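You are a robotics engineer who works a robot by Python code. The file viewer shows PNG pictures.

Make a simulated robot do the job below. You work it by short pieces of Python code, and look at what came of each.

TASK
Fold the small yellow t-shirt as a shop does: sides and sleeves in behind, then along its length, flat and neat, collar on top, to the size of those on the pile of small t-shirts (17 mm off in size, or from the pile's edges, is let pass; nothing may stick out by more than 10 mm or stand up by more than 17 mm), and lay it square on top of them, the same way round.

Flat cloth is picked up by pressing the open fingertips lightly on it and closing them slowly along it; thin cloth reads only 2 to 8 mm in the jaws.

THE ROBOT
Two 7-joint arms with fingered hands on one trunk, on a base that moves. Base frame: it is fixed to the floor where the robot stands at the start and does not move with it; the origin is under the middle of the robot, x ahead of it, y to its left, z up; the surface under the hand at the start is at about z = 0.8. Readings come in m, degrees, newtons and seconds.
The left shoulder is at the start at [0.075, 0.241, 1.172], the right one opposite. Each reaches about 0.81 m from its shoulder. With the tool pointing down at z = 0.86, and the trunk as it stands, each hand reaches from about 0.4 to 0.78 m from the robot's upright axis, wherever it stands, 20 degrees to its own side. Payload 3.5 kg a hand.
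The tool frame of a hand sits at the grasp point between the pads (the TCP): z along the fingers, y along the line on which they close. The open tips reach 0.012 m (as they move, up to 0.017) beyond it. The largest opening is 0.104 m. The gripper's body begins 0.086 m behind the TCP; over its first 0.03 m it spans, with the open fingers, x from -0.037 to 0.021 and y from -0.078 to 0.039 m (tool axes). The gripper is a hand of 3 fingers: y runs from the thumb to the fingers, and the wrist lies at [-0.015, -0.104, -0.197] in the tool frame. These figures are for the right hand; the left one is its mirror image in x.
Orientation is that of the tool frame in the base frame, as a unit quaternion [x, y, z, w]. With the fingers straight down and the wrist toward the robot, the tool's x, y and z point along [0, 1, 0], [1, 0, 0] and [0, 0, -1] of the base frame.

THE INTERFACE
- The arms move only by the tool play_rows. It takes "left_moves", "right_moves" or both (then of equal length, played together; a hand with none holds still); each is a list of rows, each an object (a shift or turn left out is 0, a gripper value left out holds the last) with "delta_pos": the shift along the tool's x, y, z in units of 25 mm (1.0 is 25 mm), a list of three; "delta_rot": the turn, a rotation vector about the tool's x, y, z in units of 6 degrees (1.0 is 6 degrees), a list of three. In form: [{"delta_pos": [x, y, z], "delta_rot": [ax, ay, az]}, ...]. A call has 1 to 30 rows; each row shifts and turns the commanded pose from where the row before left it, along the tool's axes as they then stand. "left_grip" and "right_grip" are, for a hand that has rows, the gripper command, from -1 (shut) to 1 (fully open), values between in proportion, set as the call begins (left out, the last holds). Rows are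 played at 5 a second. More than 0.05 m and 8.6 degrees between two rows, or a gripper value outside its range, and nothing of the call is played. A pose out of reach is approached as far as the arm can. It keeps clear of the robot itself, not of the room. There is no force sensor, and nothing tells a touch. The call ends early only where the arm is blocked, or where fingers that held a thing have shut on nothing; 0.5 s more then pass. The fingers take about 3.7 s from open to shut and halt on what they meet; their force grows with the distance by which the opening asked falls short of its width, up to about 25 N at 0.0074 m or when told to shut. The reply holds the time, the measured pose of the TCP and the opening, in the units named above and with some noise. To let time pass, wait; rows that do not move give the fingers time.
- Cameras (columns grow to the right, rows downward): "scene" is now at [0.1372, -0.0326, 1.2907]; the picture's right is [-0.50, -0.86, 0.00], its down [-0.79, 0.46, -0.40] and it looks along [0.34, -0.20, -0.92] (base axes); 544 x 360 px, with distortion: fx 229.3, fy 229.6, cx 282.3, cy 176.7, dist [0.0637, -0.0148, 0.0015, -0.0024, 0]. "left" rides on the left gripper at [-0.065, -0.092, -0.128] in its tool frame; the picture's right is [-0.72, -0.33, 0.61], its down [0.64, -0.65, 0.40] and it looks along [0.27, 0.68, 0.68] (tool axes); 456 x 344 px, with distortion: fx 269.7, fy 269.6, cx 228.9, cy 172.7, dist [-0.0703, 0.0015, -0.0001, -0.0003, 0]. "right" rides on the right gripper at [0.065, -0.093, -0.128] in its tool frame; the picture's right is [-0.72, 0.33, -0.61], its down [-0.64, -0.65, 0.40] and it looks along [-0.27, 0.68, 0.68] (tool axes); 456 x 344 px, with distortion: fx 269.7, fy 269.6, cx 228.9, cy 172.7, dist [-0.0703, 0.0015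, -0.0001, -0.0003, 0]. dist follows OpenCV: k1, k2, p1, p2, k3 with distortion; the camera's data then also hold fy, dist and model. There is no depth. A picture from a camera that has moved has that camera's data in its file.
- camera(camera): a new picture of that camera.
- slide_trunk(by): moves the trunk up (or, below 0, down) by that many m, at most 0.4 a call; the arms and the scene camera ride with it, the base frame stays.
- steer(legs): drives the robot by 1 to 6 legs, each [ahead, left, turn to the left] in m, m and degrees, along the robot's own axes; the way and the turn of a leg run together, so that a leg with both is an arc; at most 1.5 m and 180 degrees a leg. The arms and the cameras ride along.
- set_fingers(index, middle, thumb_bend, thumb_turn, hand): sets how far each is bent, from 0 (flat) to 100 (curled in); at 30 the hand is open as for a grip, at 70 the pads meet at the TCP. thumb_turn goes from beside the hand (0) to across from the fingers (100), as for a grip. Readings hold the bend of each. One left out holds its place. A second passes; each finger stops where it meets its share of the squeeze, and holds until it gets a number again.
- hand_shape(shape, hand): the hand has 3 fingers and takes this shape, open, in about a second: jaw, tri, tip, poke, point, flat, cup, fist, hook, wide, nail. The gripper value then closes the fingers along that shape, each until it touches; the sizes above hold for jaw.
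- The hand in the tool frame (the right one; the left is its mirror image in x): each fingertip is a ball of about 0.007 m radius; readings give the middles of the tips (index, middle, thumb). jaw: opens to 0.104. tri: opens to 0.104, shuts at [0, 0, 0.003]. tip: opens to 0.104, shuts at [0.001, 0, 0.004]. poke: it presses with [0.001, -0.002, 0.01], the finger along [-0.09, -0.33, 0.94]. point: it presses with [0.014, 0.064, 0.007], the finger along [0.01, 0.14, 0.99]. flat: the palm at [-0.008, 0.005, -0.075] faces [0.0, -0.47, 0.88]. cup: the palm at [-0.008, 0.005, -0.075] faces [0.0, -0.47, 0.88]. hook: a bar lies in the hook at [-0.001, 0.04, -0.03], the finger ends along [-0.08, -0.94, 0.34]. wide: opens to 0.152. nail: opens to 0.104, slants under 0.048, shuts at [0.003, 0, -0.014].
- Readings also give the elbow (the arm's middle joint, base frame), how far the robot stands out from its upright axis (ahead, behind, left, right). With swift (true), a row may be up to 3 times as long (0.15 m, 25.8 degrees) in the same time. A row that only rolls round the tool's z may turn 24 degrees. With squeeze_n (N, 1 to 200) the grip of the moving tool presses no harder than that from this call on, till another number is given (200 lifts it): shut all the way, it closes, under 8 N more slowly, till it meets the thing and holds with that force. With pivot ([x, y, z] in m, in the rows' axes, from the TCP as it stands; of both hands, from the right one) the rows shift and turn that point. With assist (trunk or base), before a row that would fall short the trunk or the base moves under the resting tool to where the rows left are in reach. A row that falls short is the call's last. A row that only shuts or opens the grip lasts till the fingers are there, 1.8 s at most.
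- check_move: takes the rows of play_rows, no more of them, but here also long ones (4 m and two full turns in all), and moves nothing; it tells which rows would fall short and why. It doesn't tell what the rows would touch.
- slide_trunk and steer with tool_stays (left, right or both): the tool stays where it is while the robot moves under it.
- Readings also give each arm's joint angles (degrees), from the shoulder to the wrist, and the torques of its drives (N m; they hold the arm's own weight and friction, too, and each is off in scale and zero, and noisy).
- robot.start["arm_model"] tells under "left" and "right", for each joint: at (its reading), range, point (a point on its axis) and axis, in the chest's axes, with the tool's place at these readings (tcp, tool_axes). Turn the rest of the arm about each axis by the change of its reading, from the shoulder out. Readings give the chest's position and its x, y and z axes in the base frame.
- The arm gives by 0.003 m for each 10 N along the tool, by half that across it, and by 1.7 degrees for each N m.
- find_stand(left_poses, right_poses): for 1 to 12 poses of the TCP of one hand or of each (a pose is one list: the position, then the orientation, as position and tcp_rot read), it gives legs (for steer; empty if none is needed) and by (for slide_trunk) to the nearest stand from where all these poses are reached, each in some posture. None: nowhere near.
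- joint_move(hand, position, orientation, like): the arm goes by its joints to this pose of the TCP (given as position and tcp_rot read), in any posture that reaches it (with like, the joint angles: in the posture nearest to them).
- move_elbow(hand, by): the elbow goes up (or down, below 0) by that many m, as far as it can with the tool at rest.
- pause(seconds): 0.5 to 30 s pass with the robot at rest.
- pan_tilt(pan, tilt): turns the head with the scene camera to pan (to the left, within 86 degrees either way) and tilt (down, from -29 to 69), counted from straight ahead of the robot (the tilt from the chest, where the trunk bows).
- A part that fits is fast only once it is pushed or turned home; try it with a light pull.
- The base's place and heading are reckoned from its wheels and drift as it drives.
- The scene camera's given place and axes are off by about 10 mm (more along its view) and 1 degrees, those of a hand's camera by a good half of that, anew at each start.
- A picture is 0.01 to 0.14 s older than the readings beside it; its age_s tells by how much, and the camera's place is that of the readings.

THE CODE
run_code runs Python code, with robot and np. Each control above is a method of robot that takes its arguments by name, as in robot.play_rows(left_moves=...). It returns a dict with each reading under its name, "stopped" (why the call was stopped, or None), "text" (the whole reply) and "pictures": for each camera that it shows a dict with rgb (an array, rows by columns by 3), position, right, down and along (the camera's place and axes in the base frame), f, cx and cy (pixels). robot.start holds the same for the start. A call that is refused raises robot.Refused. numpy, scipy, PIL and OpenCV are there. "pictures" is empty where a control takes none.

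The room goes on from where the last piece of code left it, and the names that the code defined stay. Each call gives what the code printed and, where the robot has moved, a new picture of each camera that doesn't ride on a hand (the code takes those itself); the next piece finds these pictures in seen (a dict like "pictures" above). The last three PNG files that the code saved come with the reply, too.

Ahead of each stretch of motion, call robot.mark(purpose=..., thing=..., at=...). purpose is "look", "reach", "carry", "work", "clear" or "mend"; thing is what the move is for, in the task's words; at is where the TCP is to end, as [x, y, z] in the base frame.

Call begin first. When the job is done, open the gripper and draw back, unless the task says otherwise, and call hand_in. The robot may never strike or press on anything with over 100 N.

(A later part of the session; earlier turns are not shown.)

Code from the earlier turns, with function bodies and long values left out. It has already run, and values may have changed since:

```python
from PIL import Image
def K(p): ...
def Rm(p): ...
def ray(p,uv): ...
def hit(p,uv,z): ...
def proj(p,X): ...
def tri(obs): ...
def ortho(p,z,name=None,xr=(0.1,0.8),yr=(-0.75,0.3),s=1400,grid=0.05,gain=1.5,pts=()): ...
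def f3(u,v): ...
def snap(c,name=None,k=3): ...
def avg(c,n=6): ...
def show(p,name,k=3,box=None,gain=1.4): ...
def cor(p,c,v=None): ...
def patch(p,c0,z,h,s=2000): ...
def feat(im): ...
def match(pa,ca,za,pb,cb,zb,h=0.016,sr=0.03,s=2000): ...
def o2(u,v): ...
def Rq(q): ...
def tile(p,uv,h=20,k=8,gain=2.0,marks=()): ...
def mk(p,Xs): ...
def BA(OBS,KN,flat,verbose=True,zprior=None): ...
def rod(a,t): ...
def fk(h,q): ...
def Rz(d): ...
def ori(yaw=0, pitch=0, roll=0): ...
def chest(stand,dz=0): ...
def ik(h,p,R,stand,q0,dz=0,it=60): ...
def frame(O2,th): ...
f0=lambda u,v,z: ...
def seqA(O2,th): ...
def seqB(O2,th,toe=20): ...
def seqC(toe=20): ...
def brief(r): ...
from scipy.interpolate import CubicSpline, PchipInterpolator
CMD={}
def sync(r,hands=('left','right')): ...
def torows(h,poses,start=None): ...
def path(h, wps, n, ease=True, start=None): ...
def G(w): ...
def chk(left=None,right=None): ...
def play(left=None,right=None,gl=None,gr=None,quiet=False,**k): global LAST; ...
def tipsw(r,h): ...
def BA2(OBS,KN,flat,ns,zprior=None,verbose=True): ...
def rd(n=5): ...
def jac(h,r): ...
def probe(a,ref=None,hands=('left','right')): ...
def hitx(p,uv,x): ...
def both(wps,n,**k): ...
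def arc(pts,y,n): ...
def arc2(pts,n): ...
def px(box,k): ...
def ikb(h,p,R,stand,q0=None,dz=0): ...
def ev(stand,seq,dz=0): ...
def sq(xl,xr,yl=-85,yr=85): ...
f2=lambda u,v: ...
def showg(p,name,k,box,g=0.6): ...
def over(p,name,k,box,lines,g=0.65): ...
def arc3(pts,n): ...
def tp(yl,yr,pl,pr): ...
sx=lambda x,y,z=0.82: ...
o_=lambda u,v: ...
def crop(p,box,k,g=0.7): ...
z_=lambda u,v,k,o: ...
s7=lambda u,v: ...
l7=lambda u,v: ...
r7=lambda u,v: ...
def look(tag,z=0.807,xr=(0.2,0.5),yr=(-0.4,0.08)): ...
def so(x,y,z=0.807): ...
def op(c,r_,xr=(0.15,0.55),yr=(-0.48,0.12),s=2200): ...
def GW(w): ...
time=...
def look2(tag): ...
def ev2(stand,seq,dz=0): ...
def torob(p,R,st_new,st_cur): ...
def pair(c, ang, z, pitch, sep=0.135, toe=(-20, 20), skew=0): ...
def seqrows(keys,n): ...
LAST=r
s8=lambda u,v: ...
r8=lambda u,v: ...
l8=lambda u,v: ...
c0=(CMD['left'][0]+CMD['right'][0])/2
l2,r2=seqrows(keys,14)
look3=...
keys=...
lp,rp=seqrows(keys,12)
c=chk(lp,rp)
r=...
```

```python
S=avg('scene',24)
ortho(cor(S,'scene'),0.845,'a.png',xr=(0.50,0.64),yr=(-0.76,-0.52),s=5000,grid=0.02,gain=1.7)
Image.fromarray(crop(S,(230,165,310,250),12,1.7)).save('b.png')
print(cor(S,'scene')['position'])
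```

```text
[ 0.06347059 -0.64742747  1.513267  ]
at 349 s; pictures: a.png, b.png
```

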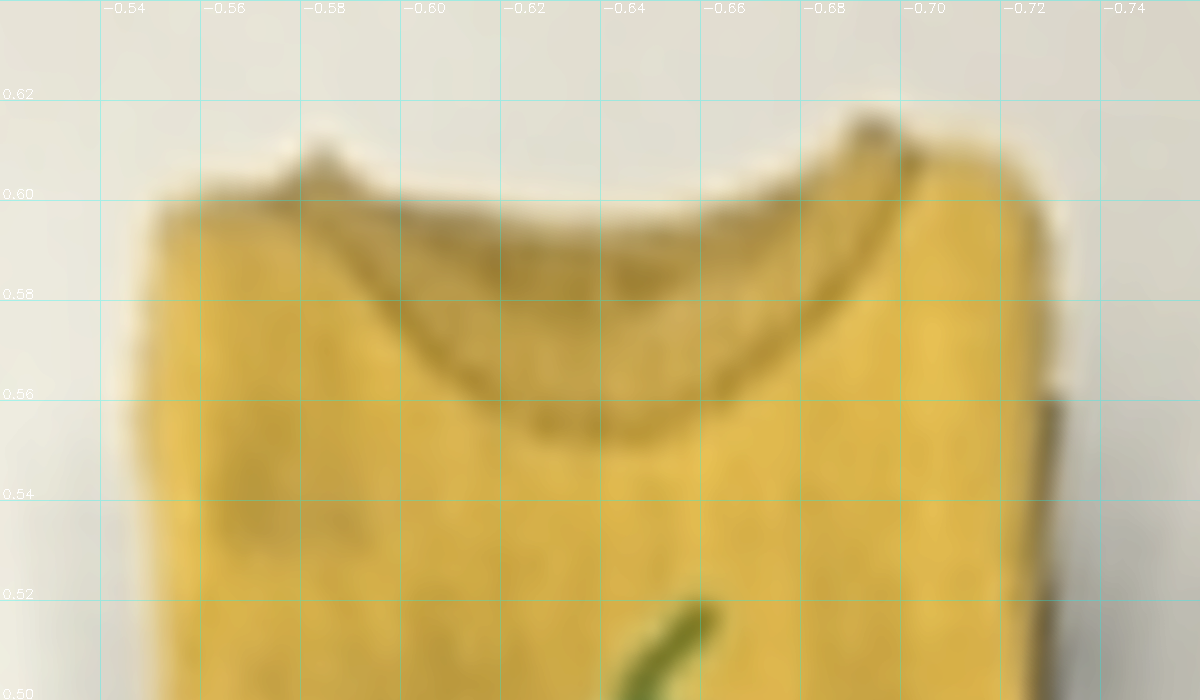

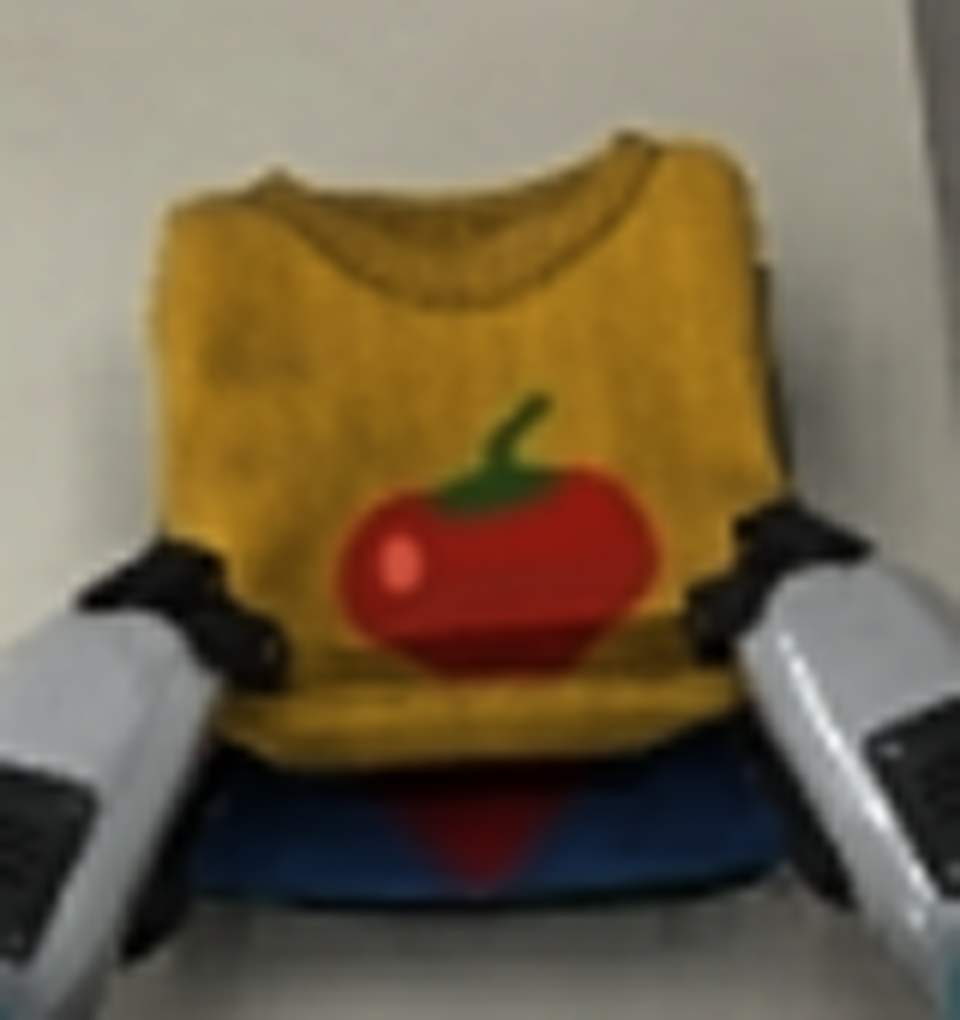

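```python
keys=[(0.408,-0.640,-1,0.870,38,0.136),(0.390,-0.640,-2.2,0.860,45,0.137)]
lp,rp=seqrows(keys,4)
c=chk(lp,rp)
if 'every row is in reach' in c['text']:
    robot.mark(purpose='carry',thing='small yellow t-shirt',at=[0.390,-0.640,0.860])
    r=play(lp,rp)
    time.sleep(0.3)
    look3('c2')
```

```text
every row is in reach
left fingertips at the last pose, as now bent (base frame): [[0.399, -0.58, 0.864], [0.405, -0.566, 0.863], [0.388, -0.568, 0.852]]
right fingertips at the last pose, as now bent (base frame): [[0.395, -0.7, 0.864], [0.398, -0.716, 0.863], [0.383, -0.706, 0.853]]
left pos [0.3925, -0.572, 0.8601] err mm [-0.1 -0.4  0.1] deg [ 0.1 -0.   0. ] w 0.0043
right pos [0.3878, -0.7087, 0.8606] err mm [ 0.4 -0.3  0.6] deg [-0.3 -0.   0.2] w 0.0034
NOTE ["left joints allow a turn about the tool's z of: [280.0, 0.0]", "right joints allow a turn about the tool's z of: [140.0, -130.0]"]
t 350.3 stopped None base [-0.0531, -0.6341, 0.3] chest [-0.0425, -0.6342, 1.3844]
  left [0.3925, -0.572, 0.8601] [0.767, 0.515, 0.214, 0.317] w 0.0043 q [-3.0, -0.2, -17.6, 66.6, -13.3, 20.1, 10.1] elb [-0.02, -0.403, 1.081]
     tips [[-0.0059, 0.0087, 0.0044], [0.0098, 0.0091, 0.0049], [0.001, -0.0091, 0.0026]] bend [69.0, 68.0, 67.0, 100.0] tq [1.47, -2.66, 1.89, 5.23, 0.25, 0.61, 0.16]
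  right [0.3878, -0.7087, 0.8606] [0.542, 0.748, 0.308, 0.226] w 0.0034 q [37.4, 21.5, -110.0, 68.8, -65.3, -64.8, 137.2] elb [0.14, -0.96, 1.142]
     tips [[0.0056, 0.01, 0.0032], [-0.0107, 0.0064, 0.0032], [0.0037, -0.008, 0.0021]] bend [67.0, 70.0, 68.0, 100.0] tq [7.94, 1.77, 2.01, 0.8, -0.17, -0.9, -0.09]
at 351 s; pictures: scene, b.png, a.png
```

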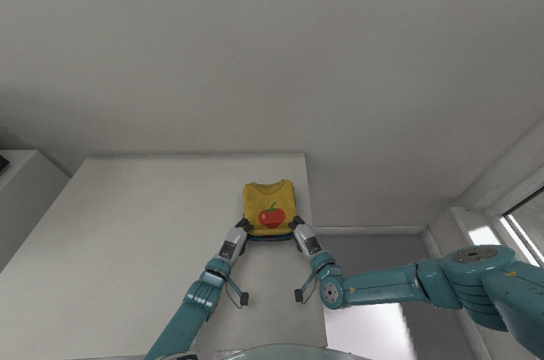

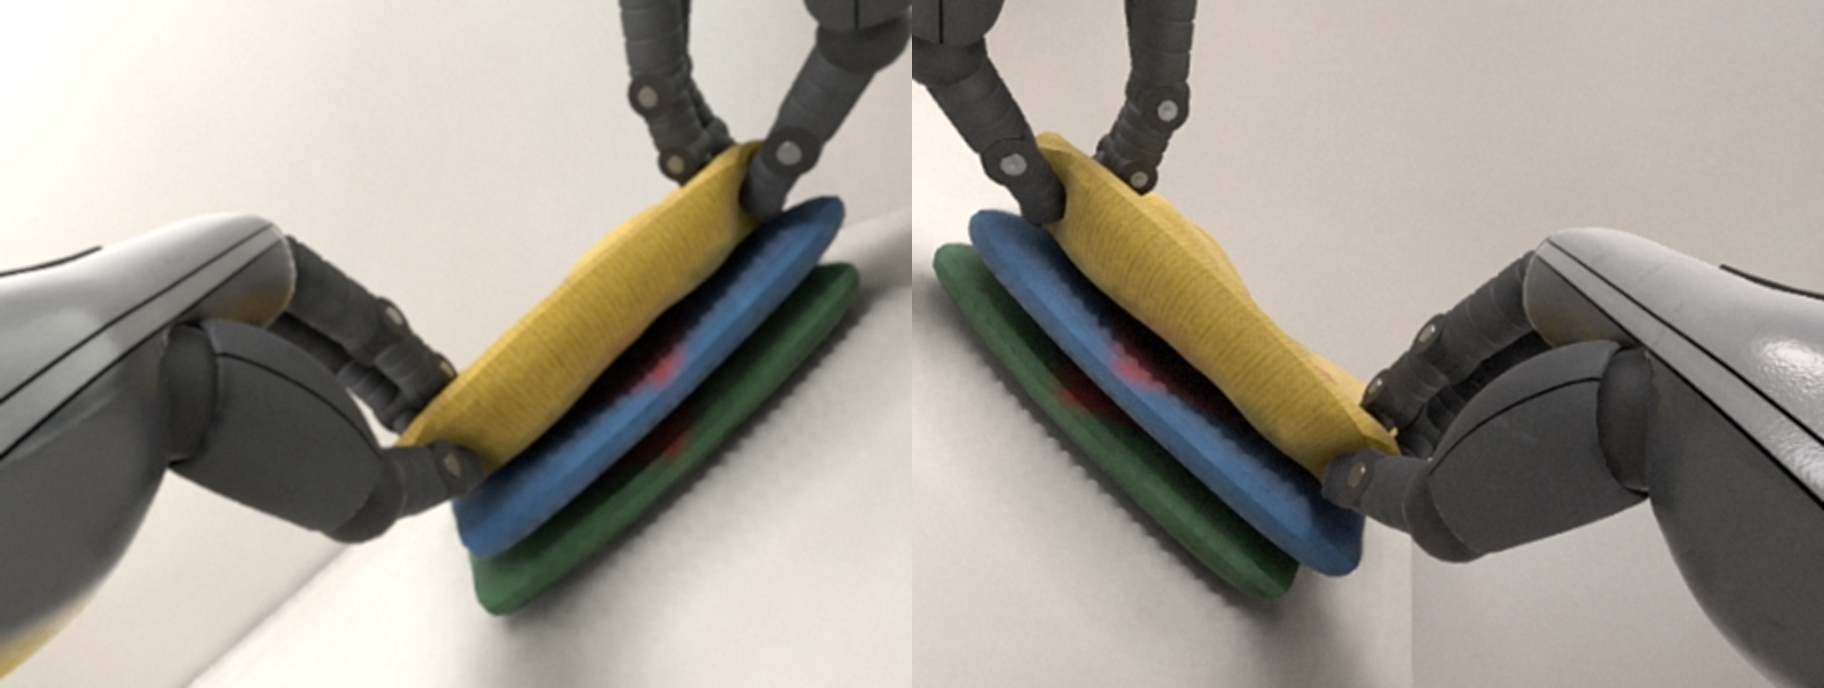

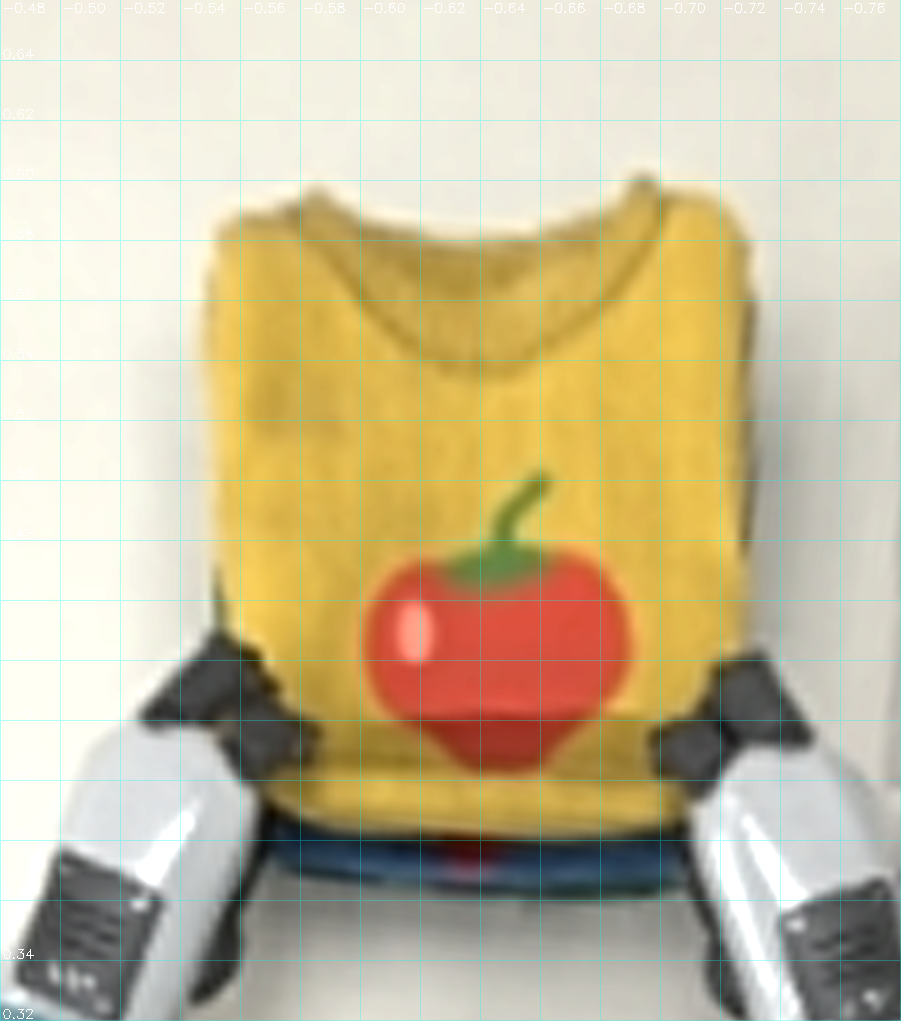

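```python
keys=[(0.390,-0.640,-2.2,0.860,45,0.137),(0.390,-0.640,-2.2,0.8605,45,0.137),(0.389,-0.640,-2.2,0.864,45,0.137),(0.383,-0.640,-2,0.869,43,0.137),(0.370,-0.640,-1.5,0.880,38,0.138),(0.362,-0.640,-1,0.900,30,0.14)]
lp,rp=seqrows(keys,10)
c=chk(lp,rp)
if 'every row is in reach' in c['text']:
    robot.mark(purpose='clear',thing='small yellow t-shirt',at=[0.362,-0.640,0.900])
    r=play(lp,rp,gl=GW(0.045),gr=GW(0.045))
    time.sleep(0.3)
    look3('c3',0.85)
```

```text
every row is in reach
left fingertips at the last pose, as now bent (base frame): [[0.37, -0.579, 0.901], [0.376, -0.564, 0.9], [0.357, -0.566, 0.894]]
right fingertips at the last pose, as now bent (base frame): [[0.369, -0.701, 0.902], [0.372, -0.718, 0.901], [0.354, -0.708, 0.894]]
left pos [0.3633, -0.5703, 0.9002] err mm [ 0.1 -0.3  0.2] deg [-0.1  0.2  0.1] w 0.0463
right pos [0.3615, -0.7108, 0.9001] err mm [ 0.7 -0.8  0.1] deg [ 0.2  0.1 -0.2] w 0.0463
NOTE ["left joints allow a turn about the tool's z of: [110.0, 0.0]", "right joints allow a turn about the tool's z of: [150.0, -310.0]"]
t 354.6 stopped None base [-0.0531, -0.6341, 0.3] chest [-0.0423, -0.6342, 1.385]
  left [0.3633, -0.5703, 0.9002] [0.796, 0.548, 0.145, 0.213] w 0.0463 q [-9.5, 5.7, -24.1, 95.0, -11.1, -16.0, 12.8] elb [-0.055, -0.375, 1.084]
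     tips [[-0.0059, 0.0299, 0.0038], [0.0106, 0.0297, 0.0031], [-0.0003, -0.0303, 0.0025]] bend [53.0, 53.0, 53.0, 100.0] tq [1.52, -2.86, 0.34, 6.58, 0.13, 1.09, 0.24]
  right [0.3615, -0.7108, 0.9001] [0.563, 0.785, 0.211, 0.149] w 0.0463 q [45.1, 32.1, -108.8, 96.1, -41.7, -60.1, 114.1] elb [0.157, -1.012, 1.182]
     tips [[0.0058, 0.0294, 0.0045], [-0.0116, 0.03, 0.0045], [-0.0005, -0.0322, 0.003]] bend [53.0, 53.0, 52.0, 100.0] tq [8.72, 0.62, 3.02, 2.47, -0.74, -0.2, 0.03]
at 355 s; pictures: scene, b.png, a.png
```

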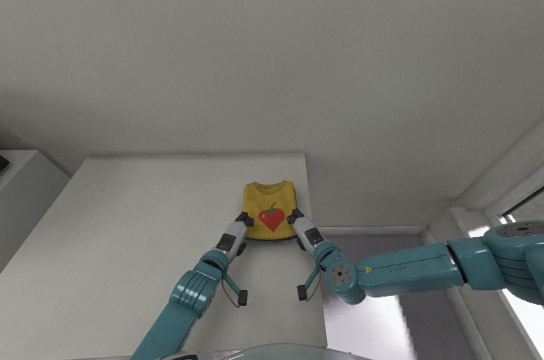

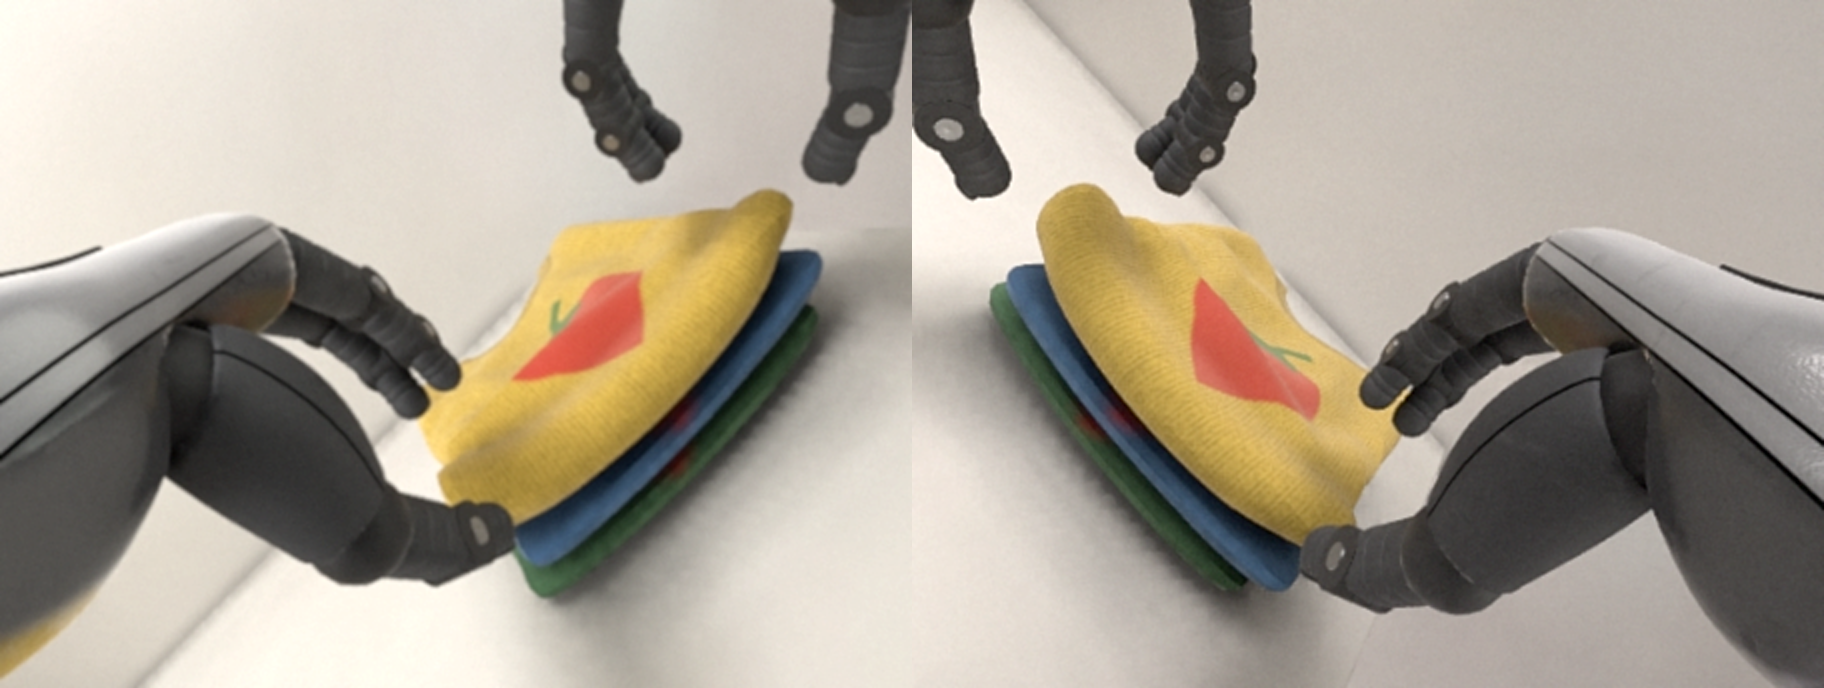

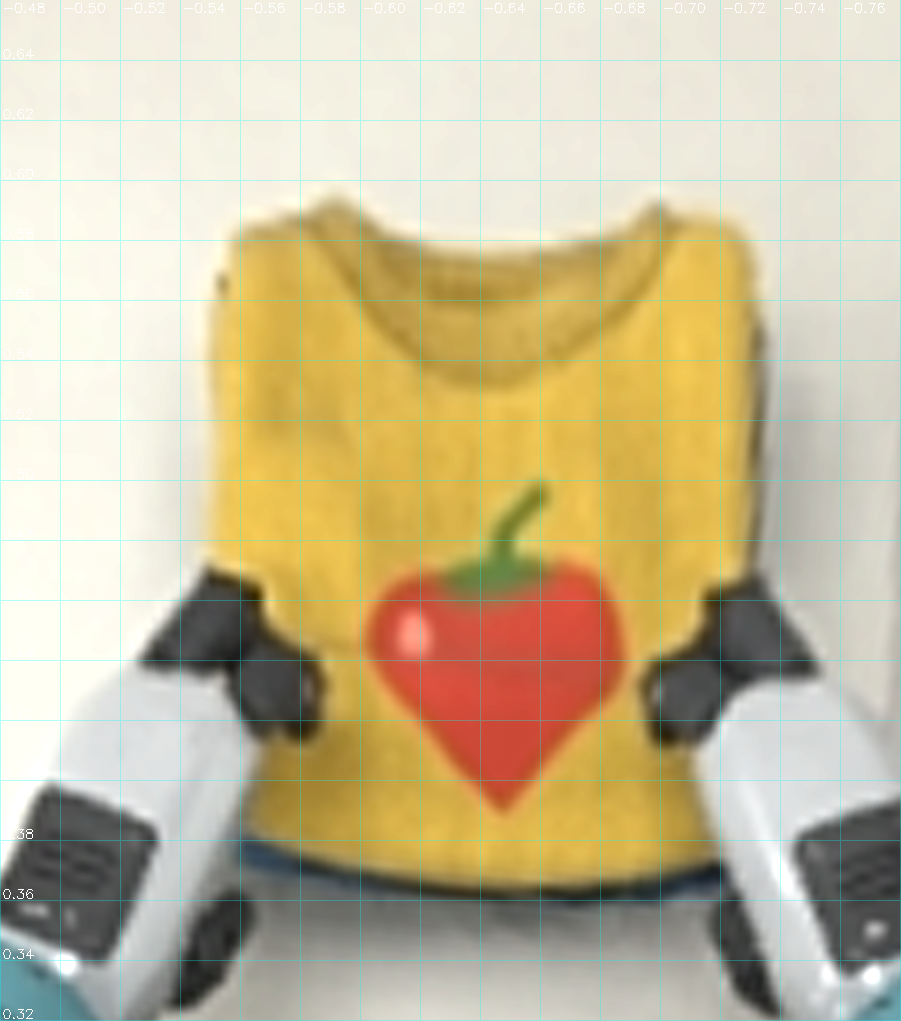

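```python
Image.fromarray(crop(Lc3,(190,70,430,310),5,0.9)).save('a.png')
Image.fromarray(crop(Rc3,(26,70,266,310),5,0.8)).save('b.png')
```

```text
at 355 s; pictures: a.png, b.png
```

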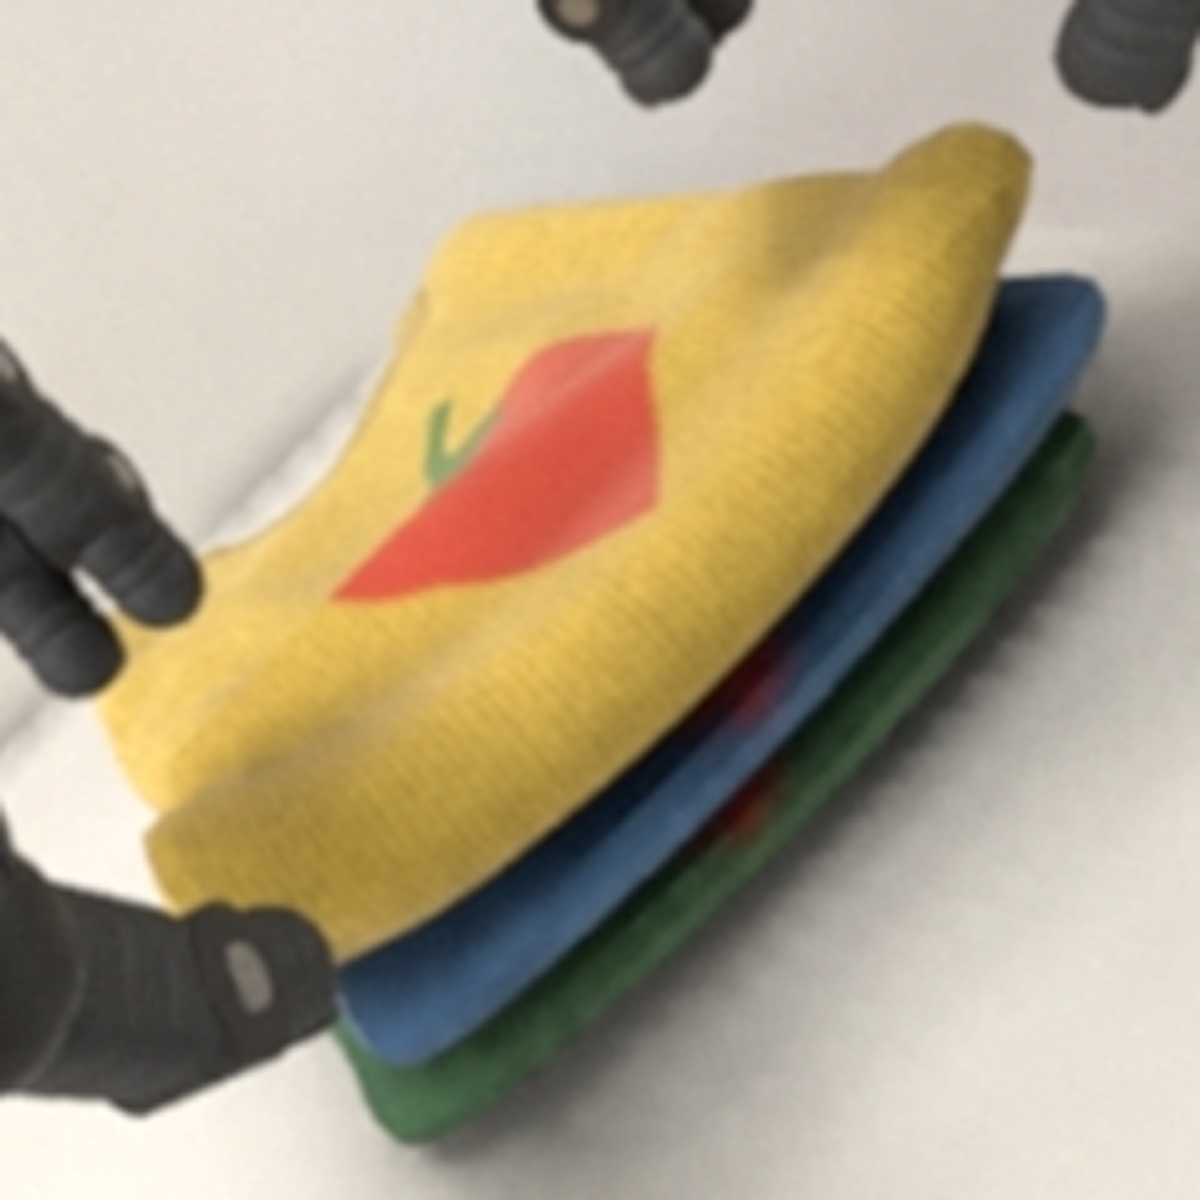

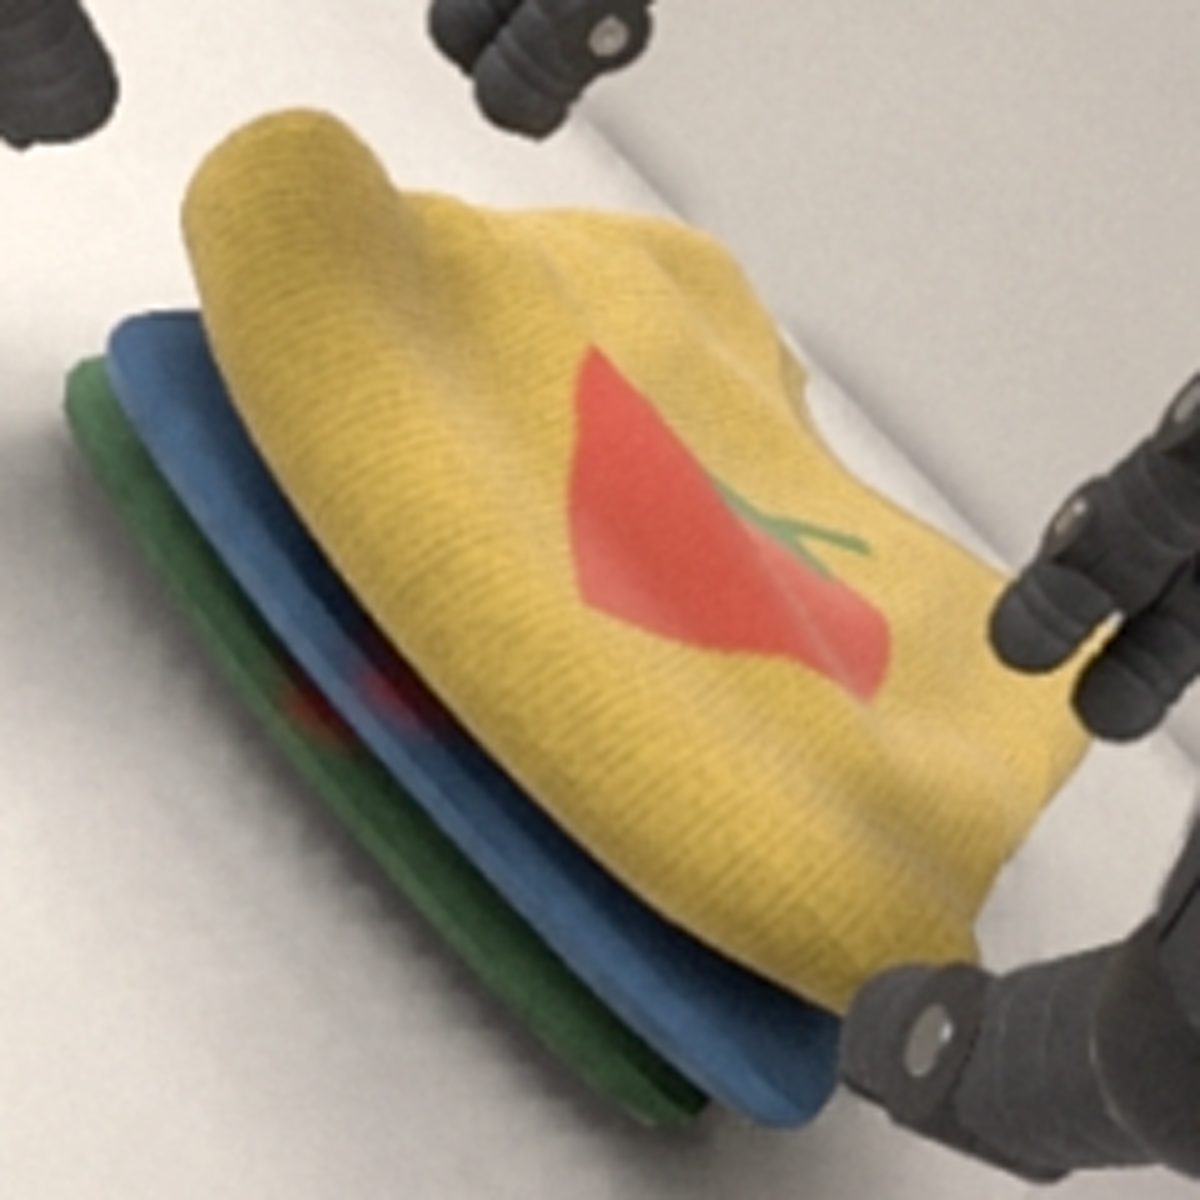

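```python
Lc=cor(Lc3,'left'); Rc=cor(Rc3,'right'); Sc=cor(Sc3,'scene')
zl=lambda u,v:z_(u,v,5,(190,70)); zr=lambda u,v:z_(u,v,5,(26,70))
P={'straw tip':((657,503),(585,603)),'stem tip':((443,403),(868,548)),'blue L corner':((395,1060),(120,335)),'blue R corner':((1098,295),(795,1122)),'green L':((410,1140),(70,385)),'green R':((1090,435),(675,1122)),'yel L top':((148,840),(300,112)),'yel R top':((975,125),(975,950)),'blue straw':((750,715),(390,715))}
for k,(a,b) in P.items():
    X,e=tri([(Lc,zl(*a)),(Rc,zr(*b))]); print(k,np.round(X,4),e)
print(Lc['position'],Rc['position'])
# earlier (c1) pile corners
L1=cor(Lc1,'left'); R1=cor(Rc1,'right')
f=lambda u,v:z_(u,v,2,(0,0)); g=lambda u,v:z_(u-912,v,2,(0,0))
for k,(a,b) in {'blue L':((507,595),(930,222)),'blue R':((888,202),(1312,622)),'green L':((530,643),(905,258)),'green R':((897,275),(1240,640))}.items():
    X,e=tri([(L1,f(*a)),(R1,g(*b))]); print('c1',k,np.round(X,4),e)
```

```text
straw tip [ 0.3824 -0.6467  0.8646] [0.0004, 0.0004]
stem tip [ 0.4843 -0.6604  0.8663] [0.0004, 0.0004]
blue L corner [ 0.3838 -0.557   0.8334] [0.0015, 0.0015]
blue R corner [ 0.3768 -0.7247  0.8324] [0.0001, 0.0001]
green L [ 0.3938 -0.5471  0.8124] [0.0006, 0.0006]
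green R [ 0.3831 -0.7132  0.8108] [0.0002, 0.0002]
yel L top [ 0.391  -0.5565  0.8836] [0.0005, 0.0005]
yel R top [ 0.3774 -0.7237  0.8717] [0.0023, 0.0023]
blue straw [ 0.3815 -0.6352  0.8268] [0.0003, 0.0003]
[ 0.20024482 -0.58298559  0.9620739 ] [ 0.20278019 -0.69268918  0.96830044]
c1 blue L [ 0.3861 -0.5552  0.8333] [0.0011, 0.0011]
c1 blue R [ 0.3838 -0.7255  0.8317] [0.0004, 0.0004]
c1 green L [ 0.3933 -0.5481  0.813 ] [0.0013, 0.0013]
c1 green R [ 0.3869 -0.7151  0.8098] [0.0001, 0.0001]
at 355 s; pictures: none, as the robot has not moved
```

```python
def so(u,v,z=0.85,s=3000,xr=(0.32,0.66),yr=(-0.78,-0.48),S=None):
    X=np.array([xr[1]-v/s,yr[1]-u/s,z]); return proj(S,X)[0]
for k,(sp,cam,uv) in {'R collar tip':((658,205),Lc,zl(425,288)),'L collar tip':((336,197),Rc,zr(803,378)),'stem L':((543,487),Lc,zl(443,403)),'stem R':((543,487),Rc,zr(868,548)),'straw L':((503,812),Lc,zl(657,503)),'straw R':((503,812),Rc,zr(585,603)),'R shoulder':((738,222),Lc,zl(465,218)),'L shoulder':((236,235),Rc,zr(715,238))}.items():
    X,e=tri([(Sc,so(*sp,S=Sc)),(cam,uv)]); print(k,np.round(X,4),e)
print(robot.start['text'][:1500])
```

```text
R collar tip [ 0.5786 -0.7018  0.8638] [0.004, 0.004]
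L collar tip [ 0.5955 -0.5943  0.8498] [0.0025, 0.0025]
stem L [ 0.4878 -0.661   0.8648] [0.0004, 0.0004]
stem R [ 0.4873 -0.6604  0.8658] [0.0003, 0.0003]
straw L [ 0.3828 -0.6473  0.8638] [0.0004, 0.0004]
straw R [ 0.3815 -0.6473  0.8657] [0.0003, 0.0003]
R shoulder [ 0.5686 -0.7244  0.8713] [0.0011, 0.0011]
L shoulder [ 0.5648 -0.56    0.8705] [0.0016, 0.0016]
t: 0.0
left_position: [0.5204, 0.0055, 1.1133]
left_tcp_rot: [0.707, 0.707, 0.0, 0.0]
left_gripper_width: 0.1037
left_shape: jaw
left_bend: [30.0, 30.0, 30.0, 97.0]
left_fingertips: [[-0.006, 0.0573, 0.0041], [0.0111, 0.0591, 0.0042], [0.0003, -0.0589, 0.0018]]
left_joint angles: [110.5, 14.1, -77.5, 96.7, 66.1, -98.2, 78.2]
left_joint torques: [7.53, -0.44, 8.55, -1.43, -0.57, 0.31, 0.21]
left_elbow: [0.367, 0.287, 1.239]
right_position: [0.4138, -0.3877, 1.0553]
right_tcp_rot: [0.706, 0.708, -0.001, 0.001]
right_gripper_width: 0.1037
right_shape: jaw
right_bend: [30.0, 30.0, 30.0, 97.0]
right_fingertips: [[0.0062, 0.0576, 0.0028], [-0.011, 0.0588, 0.0041], [-0.0002, -0.0581, 0.0019]]
right_joint angles: [15.4, 75.1, 21.1, 130.4, 73.6, -90.7, 33.6]
right_joint torques: [6.01, 9.95, 4.3, -0.09, -0.3, 0.57, -0.03]
right_elbow: [0.109, -0.535, 1.108]
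trunk travel left (down, up): [-0.269, 0.485]
robot x, y, heading: [0.0026, 0.004, -0.0]
stands out: [0.6, 0.24, 0.35, 0.61]
chest position: [0.0553, -0.0, 1.1749]
chest axes: [[0.9881, 0.0, -0.1536], [0.0, 1.0, 0.0], [0.1536, 0.0, 0.9881]]
head pan, tilt: [-30.3, 66.6]
at 355 s; pictures: none, as the robot has not moved
```

```python
TF={'left':np.array([0.0,0.106,-0.019]),'right':np.array([0.0,0.106,-0.019])}
def fp(h,x,y,z,yaw,pitch=27,roll=0):
    R=ori(yaw,pitch,roll); return np.array([x,y,z])-R@TF[h],R
stand=(-0.0531,-0.6341,0.3)
for dz in (0.21,0.05):
  for th in (60,85):
    seq=[]
    for x in (0.39,0.45,0.51,0.57):
        seq.append((f'{th}:{x}',*fp('left',x,-0.628,0.855,-th),*fp('right',x,-0.652,0.855,th)))
    ev2(stand,seq,dz)
```

```text
stand (-0.0531, -0.6341, 0.3) 0.21
60:0.39 |l e  0 d0.53 el[0.08, -0.29, 1.11] q[19, 24, -50, 62, -45, 27, 59] |r e  0 d0.53 el[0.08, -0.99, 1.11] q[18, 25, -48, 62, -46, 27, 59]
60:0.45 |l e  0 d0.56 el[0.14, -0.33, 1.11] q[29, 18, -50, 45, -43, 34, 58] |r e  0 d0.56 el[0.14, -0.95, 1.11] q[28, 19, -49, 46, -44, 34, 58]
60:0.51 |l e 13 d0.58 el[0.21, -0.37, 1.15] q[50, 10, -105, 21, 23, 42, 39] |r e 11 d0.58 el[0.21, -0.91, 1.15] q[50, 11, -102, 21, 21, 42, 39]
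60:0.57 |l e 47 d0.58 el[0.22, -0.4, 1.16] q[51, 4, -87, 8, -1, 46, 49] |r e 45 d0.58 el[0.23, -0.88, 1.16] q[51, 5, -86, 8, -1, 46, 49]
stand (-0.0531, -0.6341, 0.3) 0.21
85:0.39 |l e  8 d0.58 el[0.2, -0.4, 1.14] q[47, 6, -92, 5, -11, 68, 41] |r e  6 d0.58 el[0.21, -0.88, 1.14] q[47, 7, -92, 5, -11, 68, 41]
85:0.45 |l e 42 d0.58 el[0.22, -0.39, 1.16] q[47, 5, -38, 10, 112, -66, -130] |r e 42 d0.58 el[0.23, -0.94, 1.17] q[54, 17, -104, 28, 0, 53, 45]
85:0.51 |l e 83 d0.58 el[0.21, -0.36, 1.15] q[43, 9, -36, 28, 105, -61, -117] |r e 73 d0.58 el[0.24, -0.89, 1.17] q[55, 8, -96, 11, -9, 60, 49]
85:0.57 |l e120 d0.58 el[0.24, -0.4, 1.18] q[53, 3, -33, 10, 105, -63, -124] |r e115 d0.58 el[0.24, -0.93, 1.19] q[58, 16, -92, 28, -16, 48, 55]
stand (-0.0531, -0.6341, 0.3) 0.05
60:0.39 |l e  0 d0.39 el[0.14, -0.18, 1.05] q[44, 51, -84, 106, -12, -3, 58] |r e  0 d0.39 el[0.14, -1.1, 1.05] q[42, 53, -83, 107, -14, -3, 59]
60:0.45 |l e  0 d0.43 el[0.18, -0.2, 1.06] q[54, 46, -90, 95, -8, 3, 61] |r e  0 d0.43 el[0.18, -1.08, 1.06] q[53, 48, -88, 96, -10, 3, 62]
60:0.51 |l e  0 d0.48 el[0.22, -0.23, 1.07] q[61, 39, -93, 81, -9, 10, 67] |r e  0 d0.48 el[0.21, -1.05, 1.07] q[60, 41, -91, 81, -11, 11, 68]
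60:0.57 |l e  0 d0.53 el[0.24, -0.27, 1.06] q[64, 30, -91, 62, -15, 21, 74] |r e  0 d0.52 el[0.24, -1.01, 1.06] q[63, 32, -90, 63, -16, 21, 75]
stand (-0.0531, -0.6341, 0.3) 0.05
85:0.39 |l e  0 d0.48 el[0.23, -0.22, 1.11] q[74, 41, -114, 82, 1, 31, 52] |r e  0 d0.47 el[0.23, -1.06, 1.11] q[74, 43, -114, 83, 0, 32, 52]
85:0.45 |l e  0 d0.52 el[0.24, -0.25, 1.08] q[67, 34, -97, 64, -19, 43, 68] |r e  0 d0.52 el[0.24, -1.03, 1.08] q[66, 36, -97, 65, -19, 43, 68]
85:0.51 |l e  0 d0.57 el[0.26, -0.32, 1.06] q[65, 19, -85, 33, -28, 61, 69] |r e  0 d0.57 el[0.26, -0.96, 1.06] q[65, 21, -85, 35, -28, 60, 69]
85:0.57 |l e 37 d0.58 el[0.28, -0.38, 1.07] q[65, 5, -36, 10, 104, -73, -112] |r e 37 d0.58 el[0.28, -0.88, 1.07] q[70, 6, -113, 4, 4, 74, 63]
at 355 s; pictures: none, as the robot has not moved
```

```python
robot.mark(purpose='reach',thing='small yellow t-shirt',at=[0.362,-0.640,0.900])
r=robot.hand_shape(shape='flat',hand='left')
r=robot.hand_shape(shape='flat',hand='right'); LAST=r
brief(r)
for h in ('left','right'): print(h,np.round(tipsw(r,h),4))
time.sleep(0.3)
look3('c4',0.86)
```

```text
t 356.4 stopped None base [-0.0531, -0.6341, 0.3] chest [-0.0423, -0.6342, 1.385]
  left [0.3636, -0.5705, 0.9002] [0.796, 0.547, 0.146, 0.215] w 0.0 q [-9.5, 5.7, -24.0, 94.9, -11.1, -15.7, 12.8] elb [-0.055, -0.376, 1.084]
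     tips [[-0.0117, 0.0959, -0.0243], [0.0111, 0.1055, -0.02], [-0.0403, 0.0561, -0.0471]] bend [0.0, 0.0, 70.0, 0.0] tq [1.19, -3.48, 0.68, 6.63, 0.07, 1.13, 0.24]
  right [0.3613, -0.7104, 0.8998] [0.562, 0.785, 0.212, 0.149] w 0.0 q [45.1, 32.0, -108.9, 96.0, -41.9, -60.1, 114.3] elb [0.157, -1.011, 1.182]
     tips [[0.0108, 0.0953, -0.0224], [-0.0114, 0.1046, -0.0174], [0.0465, 0.0545, -0.047]] bend [0.0, 1.0, 33.0, 9.0] tq [9.16, 1.52, 3.25, 2.43, -0.68, -0.26, -0.07]
left [[ 0.4255 -0.6067  0.9694]
 [ 0.4435 -0.5891  0.9704]
 [ 0.3724 -0.6169  0.9692]]
right [[ 0.4253 -0.6774  0.967 ]
 [ 0.4425 -0.695   0.9672]
 [ 0.3687 -0.659   0.968 ]]
at 356 s; pictures: scene, b.png, a.png
```

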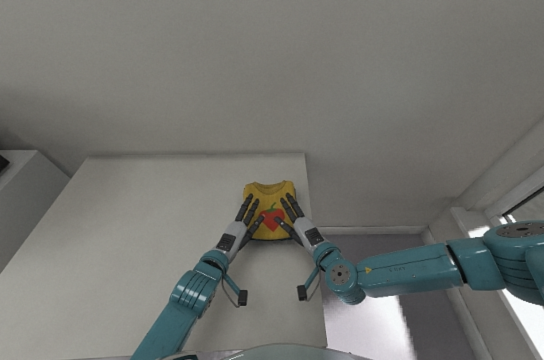

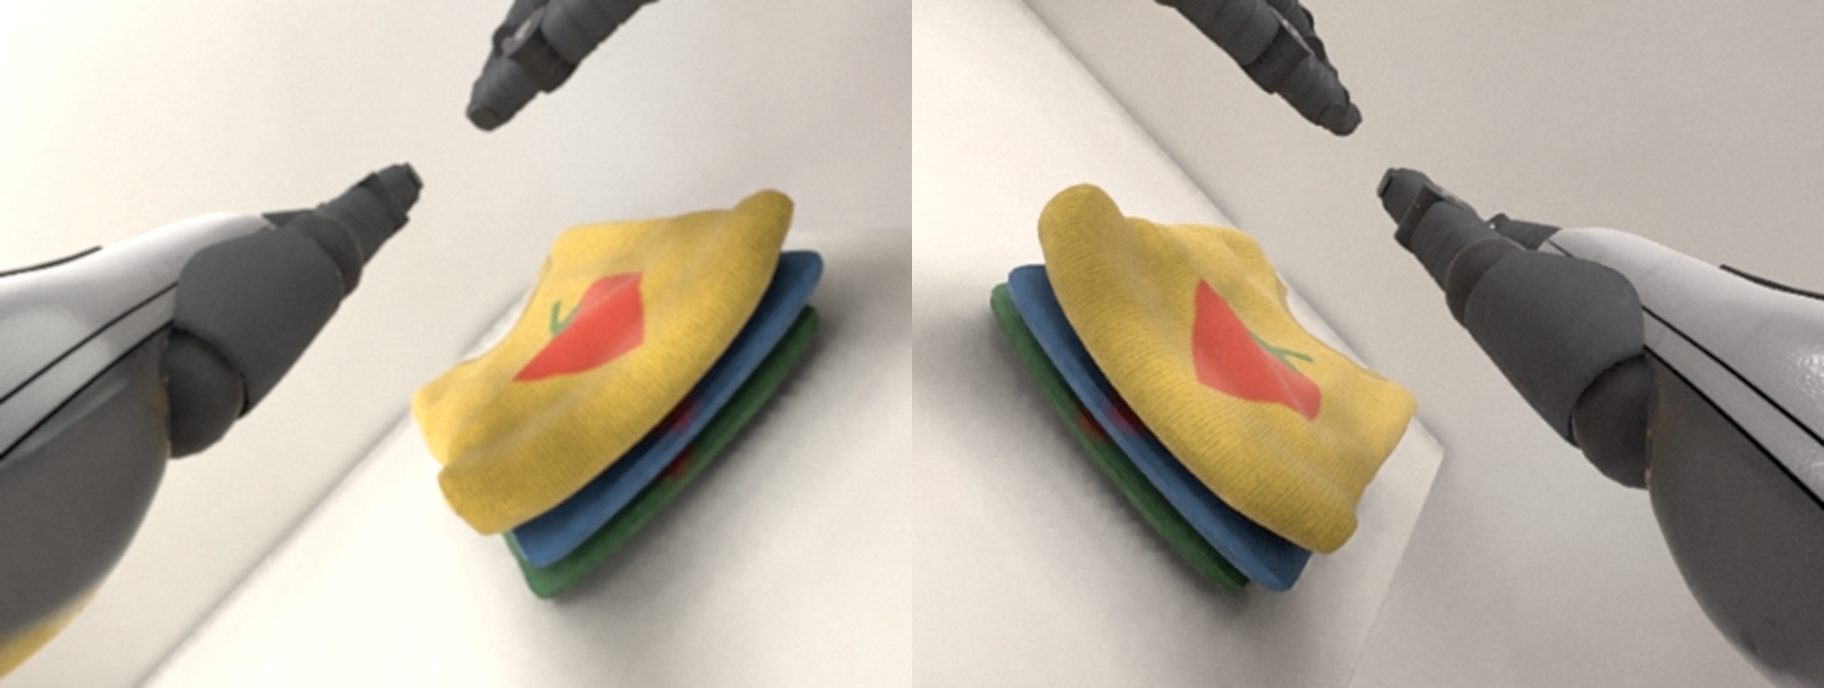

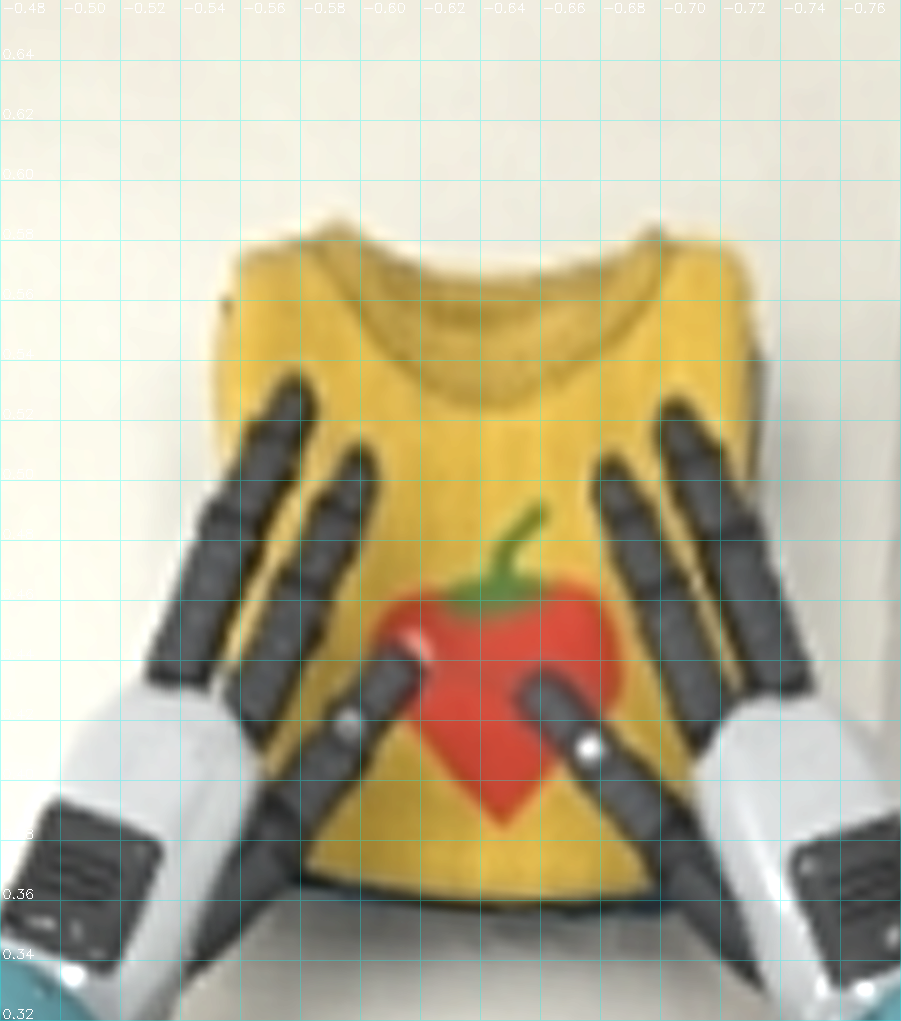

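```python
r=robot.camera(camera='left'); 
print(r.get('left_fingertips'),r.get('right_fingertips'))
TF={'left':np.array([0.0,0.1007,-0.0221]),'right':np.array([0.0,0.100,-0.0202])}
def cur(h):
    p,R=CMD[h]; return p+R@TF[h]
print(cur('left'),cur('right'))
def flatrows(keys,n):
    # key: x, half gap, z, yaw, pitch, (yc)
    keys=np.array(keys,float); t=np.arange(1,n+1)/n
    q=PchipInterpolator(np.linspace(0,1,len(keys)),keys)(t)
    lp=[fp('left',a[0],a[5]+a[1],a[2],-a[3]-1,a[4]) for a in q]
    rp=[fp('right',a[0],a[5]-a[1],a[2],a[3]-1,a[4]) for a in q]
    return lp,rp
k0=(0.434,0.044,0.9685,20,30,-0.642)
k1=(0.405,0.030,0.945,50,28,-0.641)
k2=(0.392,0.024,0.925,76,27,-0.640)
lp,rp=flatrows([k0,k1,k2],12)
c=chk(lp,rp)
ev2(stand,[('p1',*fp('left',0.39,-0.62,0.855,-89),*fp('right',0.39,-0.66,0.855,87)),('p2',*fp('left',0.45,-0.62,0.855,-86),*fp('right',0.45,-0.66,0.855,84)),('p3',*fp('left',0.51,-0.62,0.855,-81),*fp('right',0.51,-0.66,0.855,79)),('p4',*fp('left',0.565,-0.62,0.855,-71),*fp('right',0.565,-0.66,0.855,69))],0.01)
```

```text
None None
[ 0.43432199 -0.59730352  0.96948916] [ 0.4331129  -0.68508255  0.96749371]
every row is in reach
left fingertips at the last pose, as now bent (base frame): [[0.379, -0.614, 0.925], [0.404, -0.619, 0.926], [0.342, -0.575, 0.927]]
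right fingertips at the last pose, as now bent (base frame): [[0.381, -0.667, 0.925], [0.405, -0.662, 0.924], [0.336, -0.704, 0.928]]
stand (-0.0531, -0.6341, 0.3) 0.01
p1     |l e  0 d0.47 el[0.24, -0.21, 1.1] q[82, 42, -118, 85, -1, 35, 58] |r e  0 d0.46 el[0.24, -1.07, 1.1] q[82, 45, -118, 88, 0, 32, 56]
p2     |l e  0 d0.50 el[0.24, -0.23, 1.06] q[72, 38, -98, 71, -21, 42, 73] |r e  0 d0.49 el[0.24, -1.05, 1.07] q[72, 41, -99, 75, -19, 39, 73]
p3     |l e  0 d0.54 el[0.25, -0.26, 1.04] q[68, 31, -87, 57, -29, 47, 79] |r e  0 d0.53 el[0.25, -1.03, 1.05] q[68, 35, -89, 63, -27, 43, 80]
p4     |l e  0 d0.54 el[0.26, -0.28, 1.03] q[66, 28, -82, 53, -33, 41, 84] |r e  0 d0.53 el[0.25, -1.01, 1.04] q[66, 32, -83, 59, -32, 36, 86]
at 356 s; pictures: scene
```

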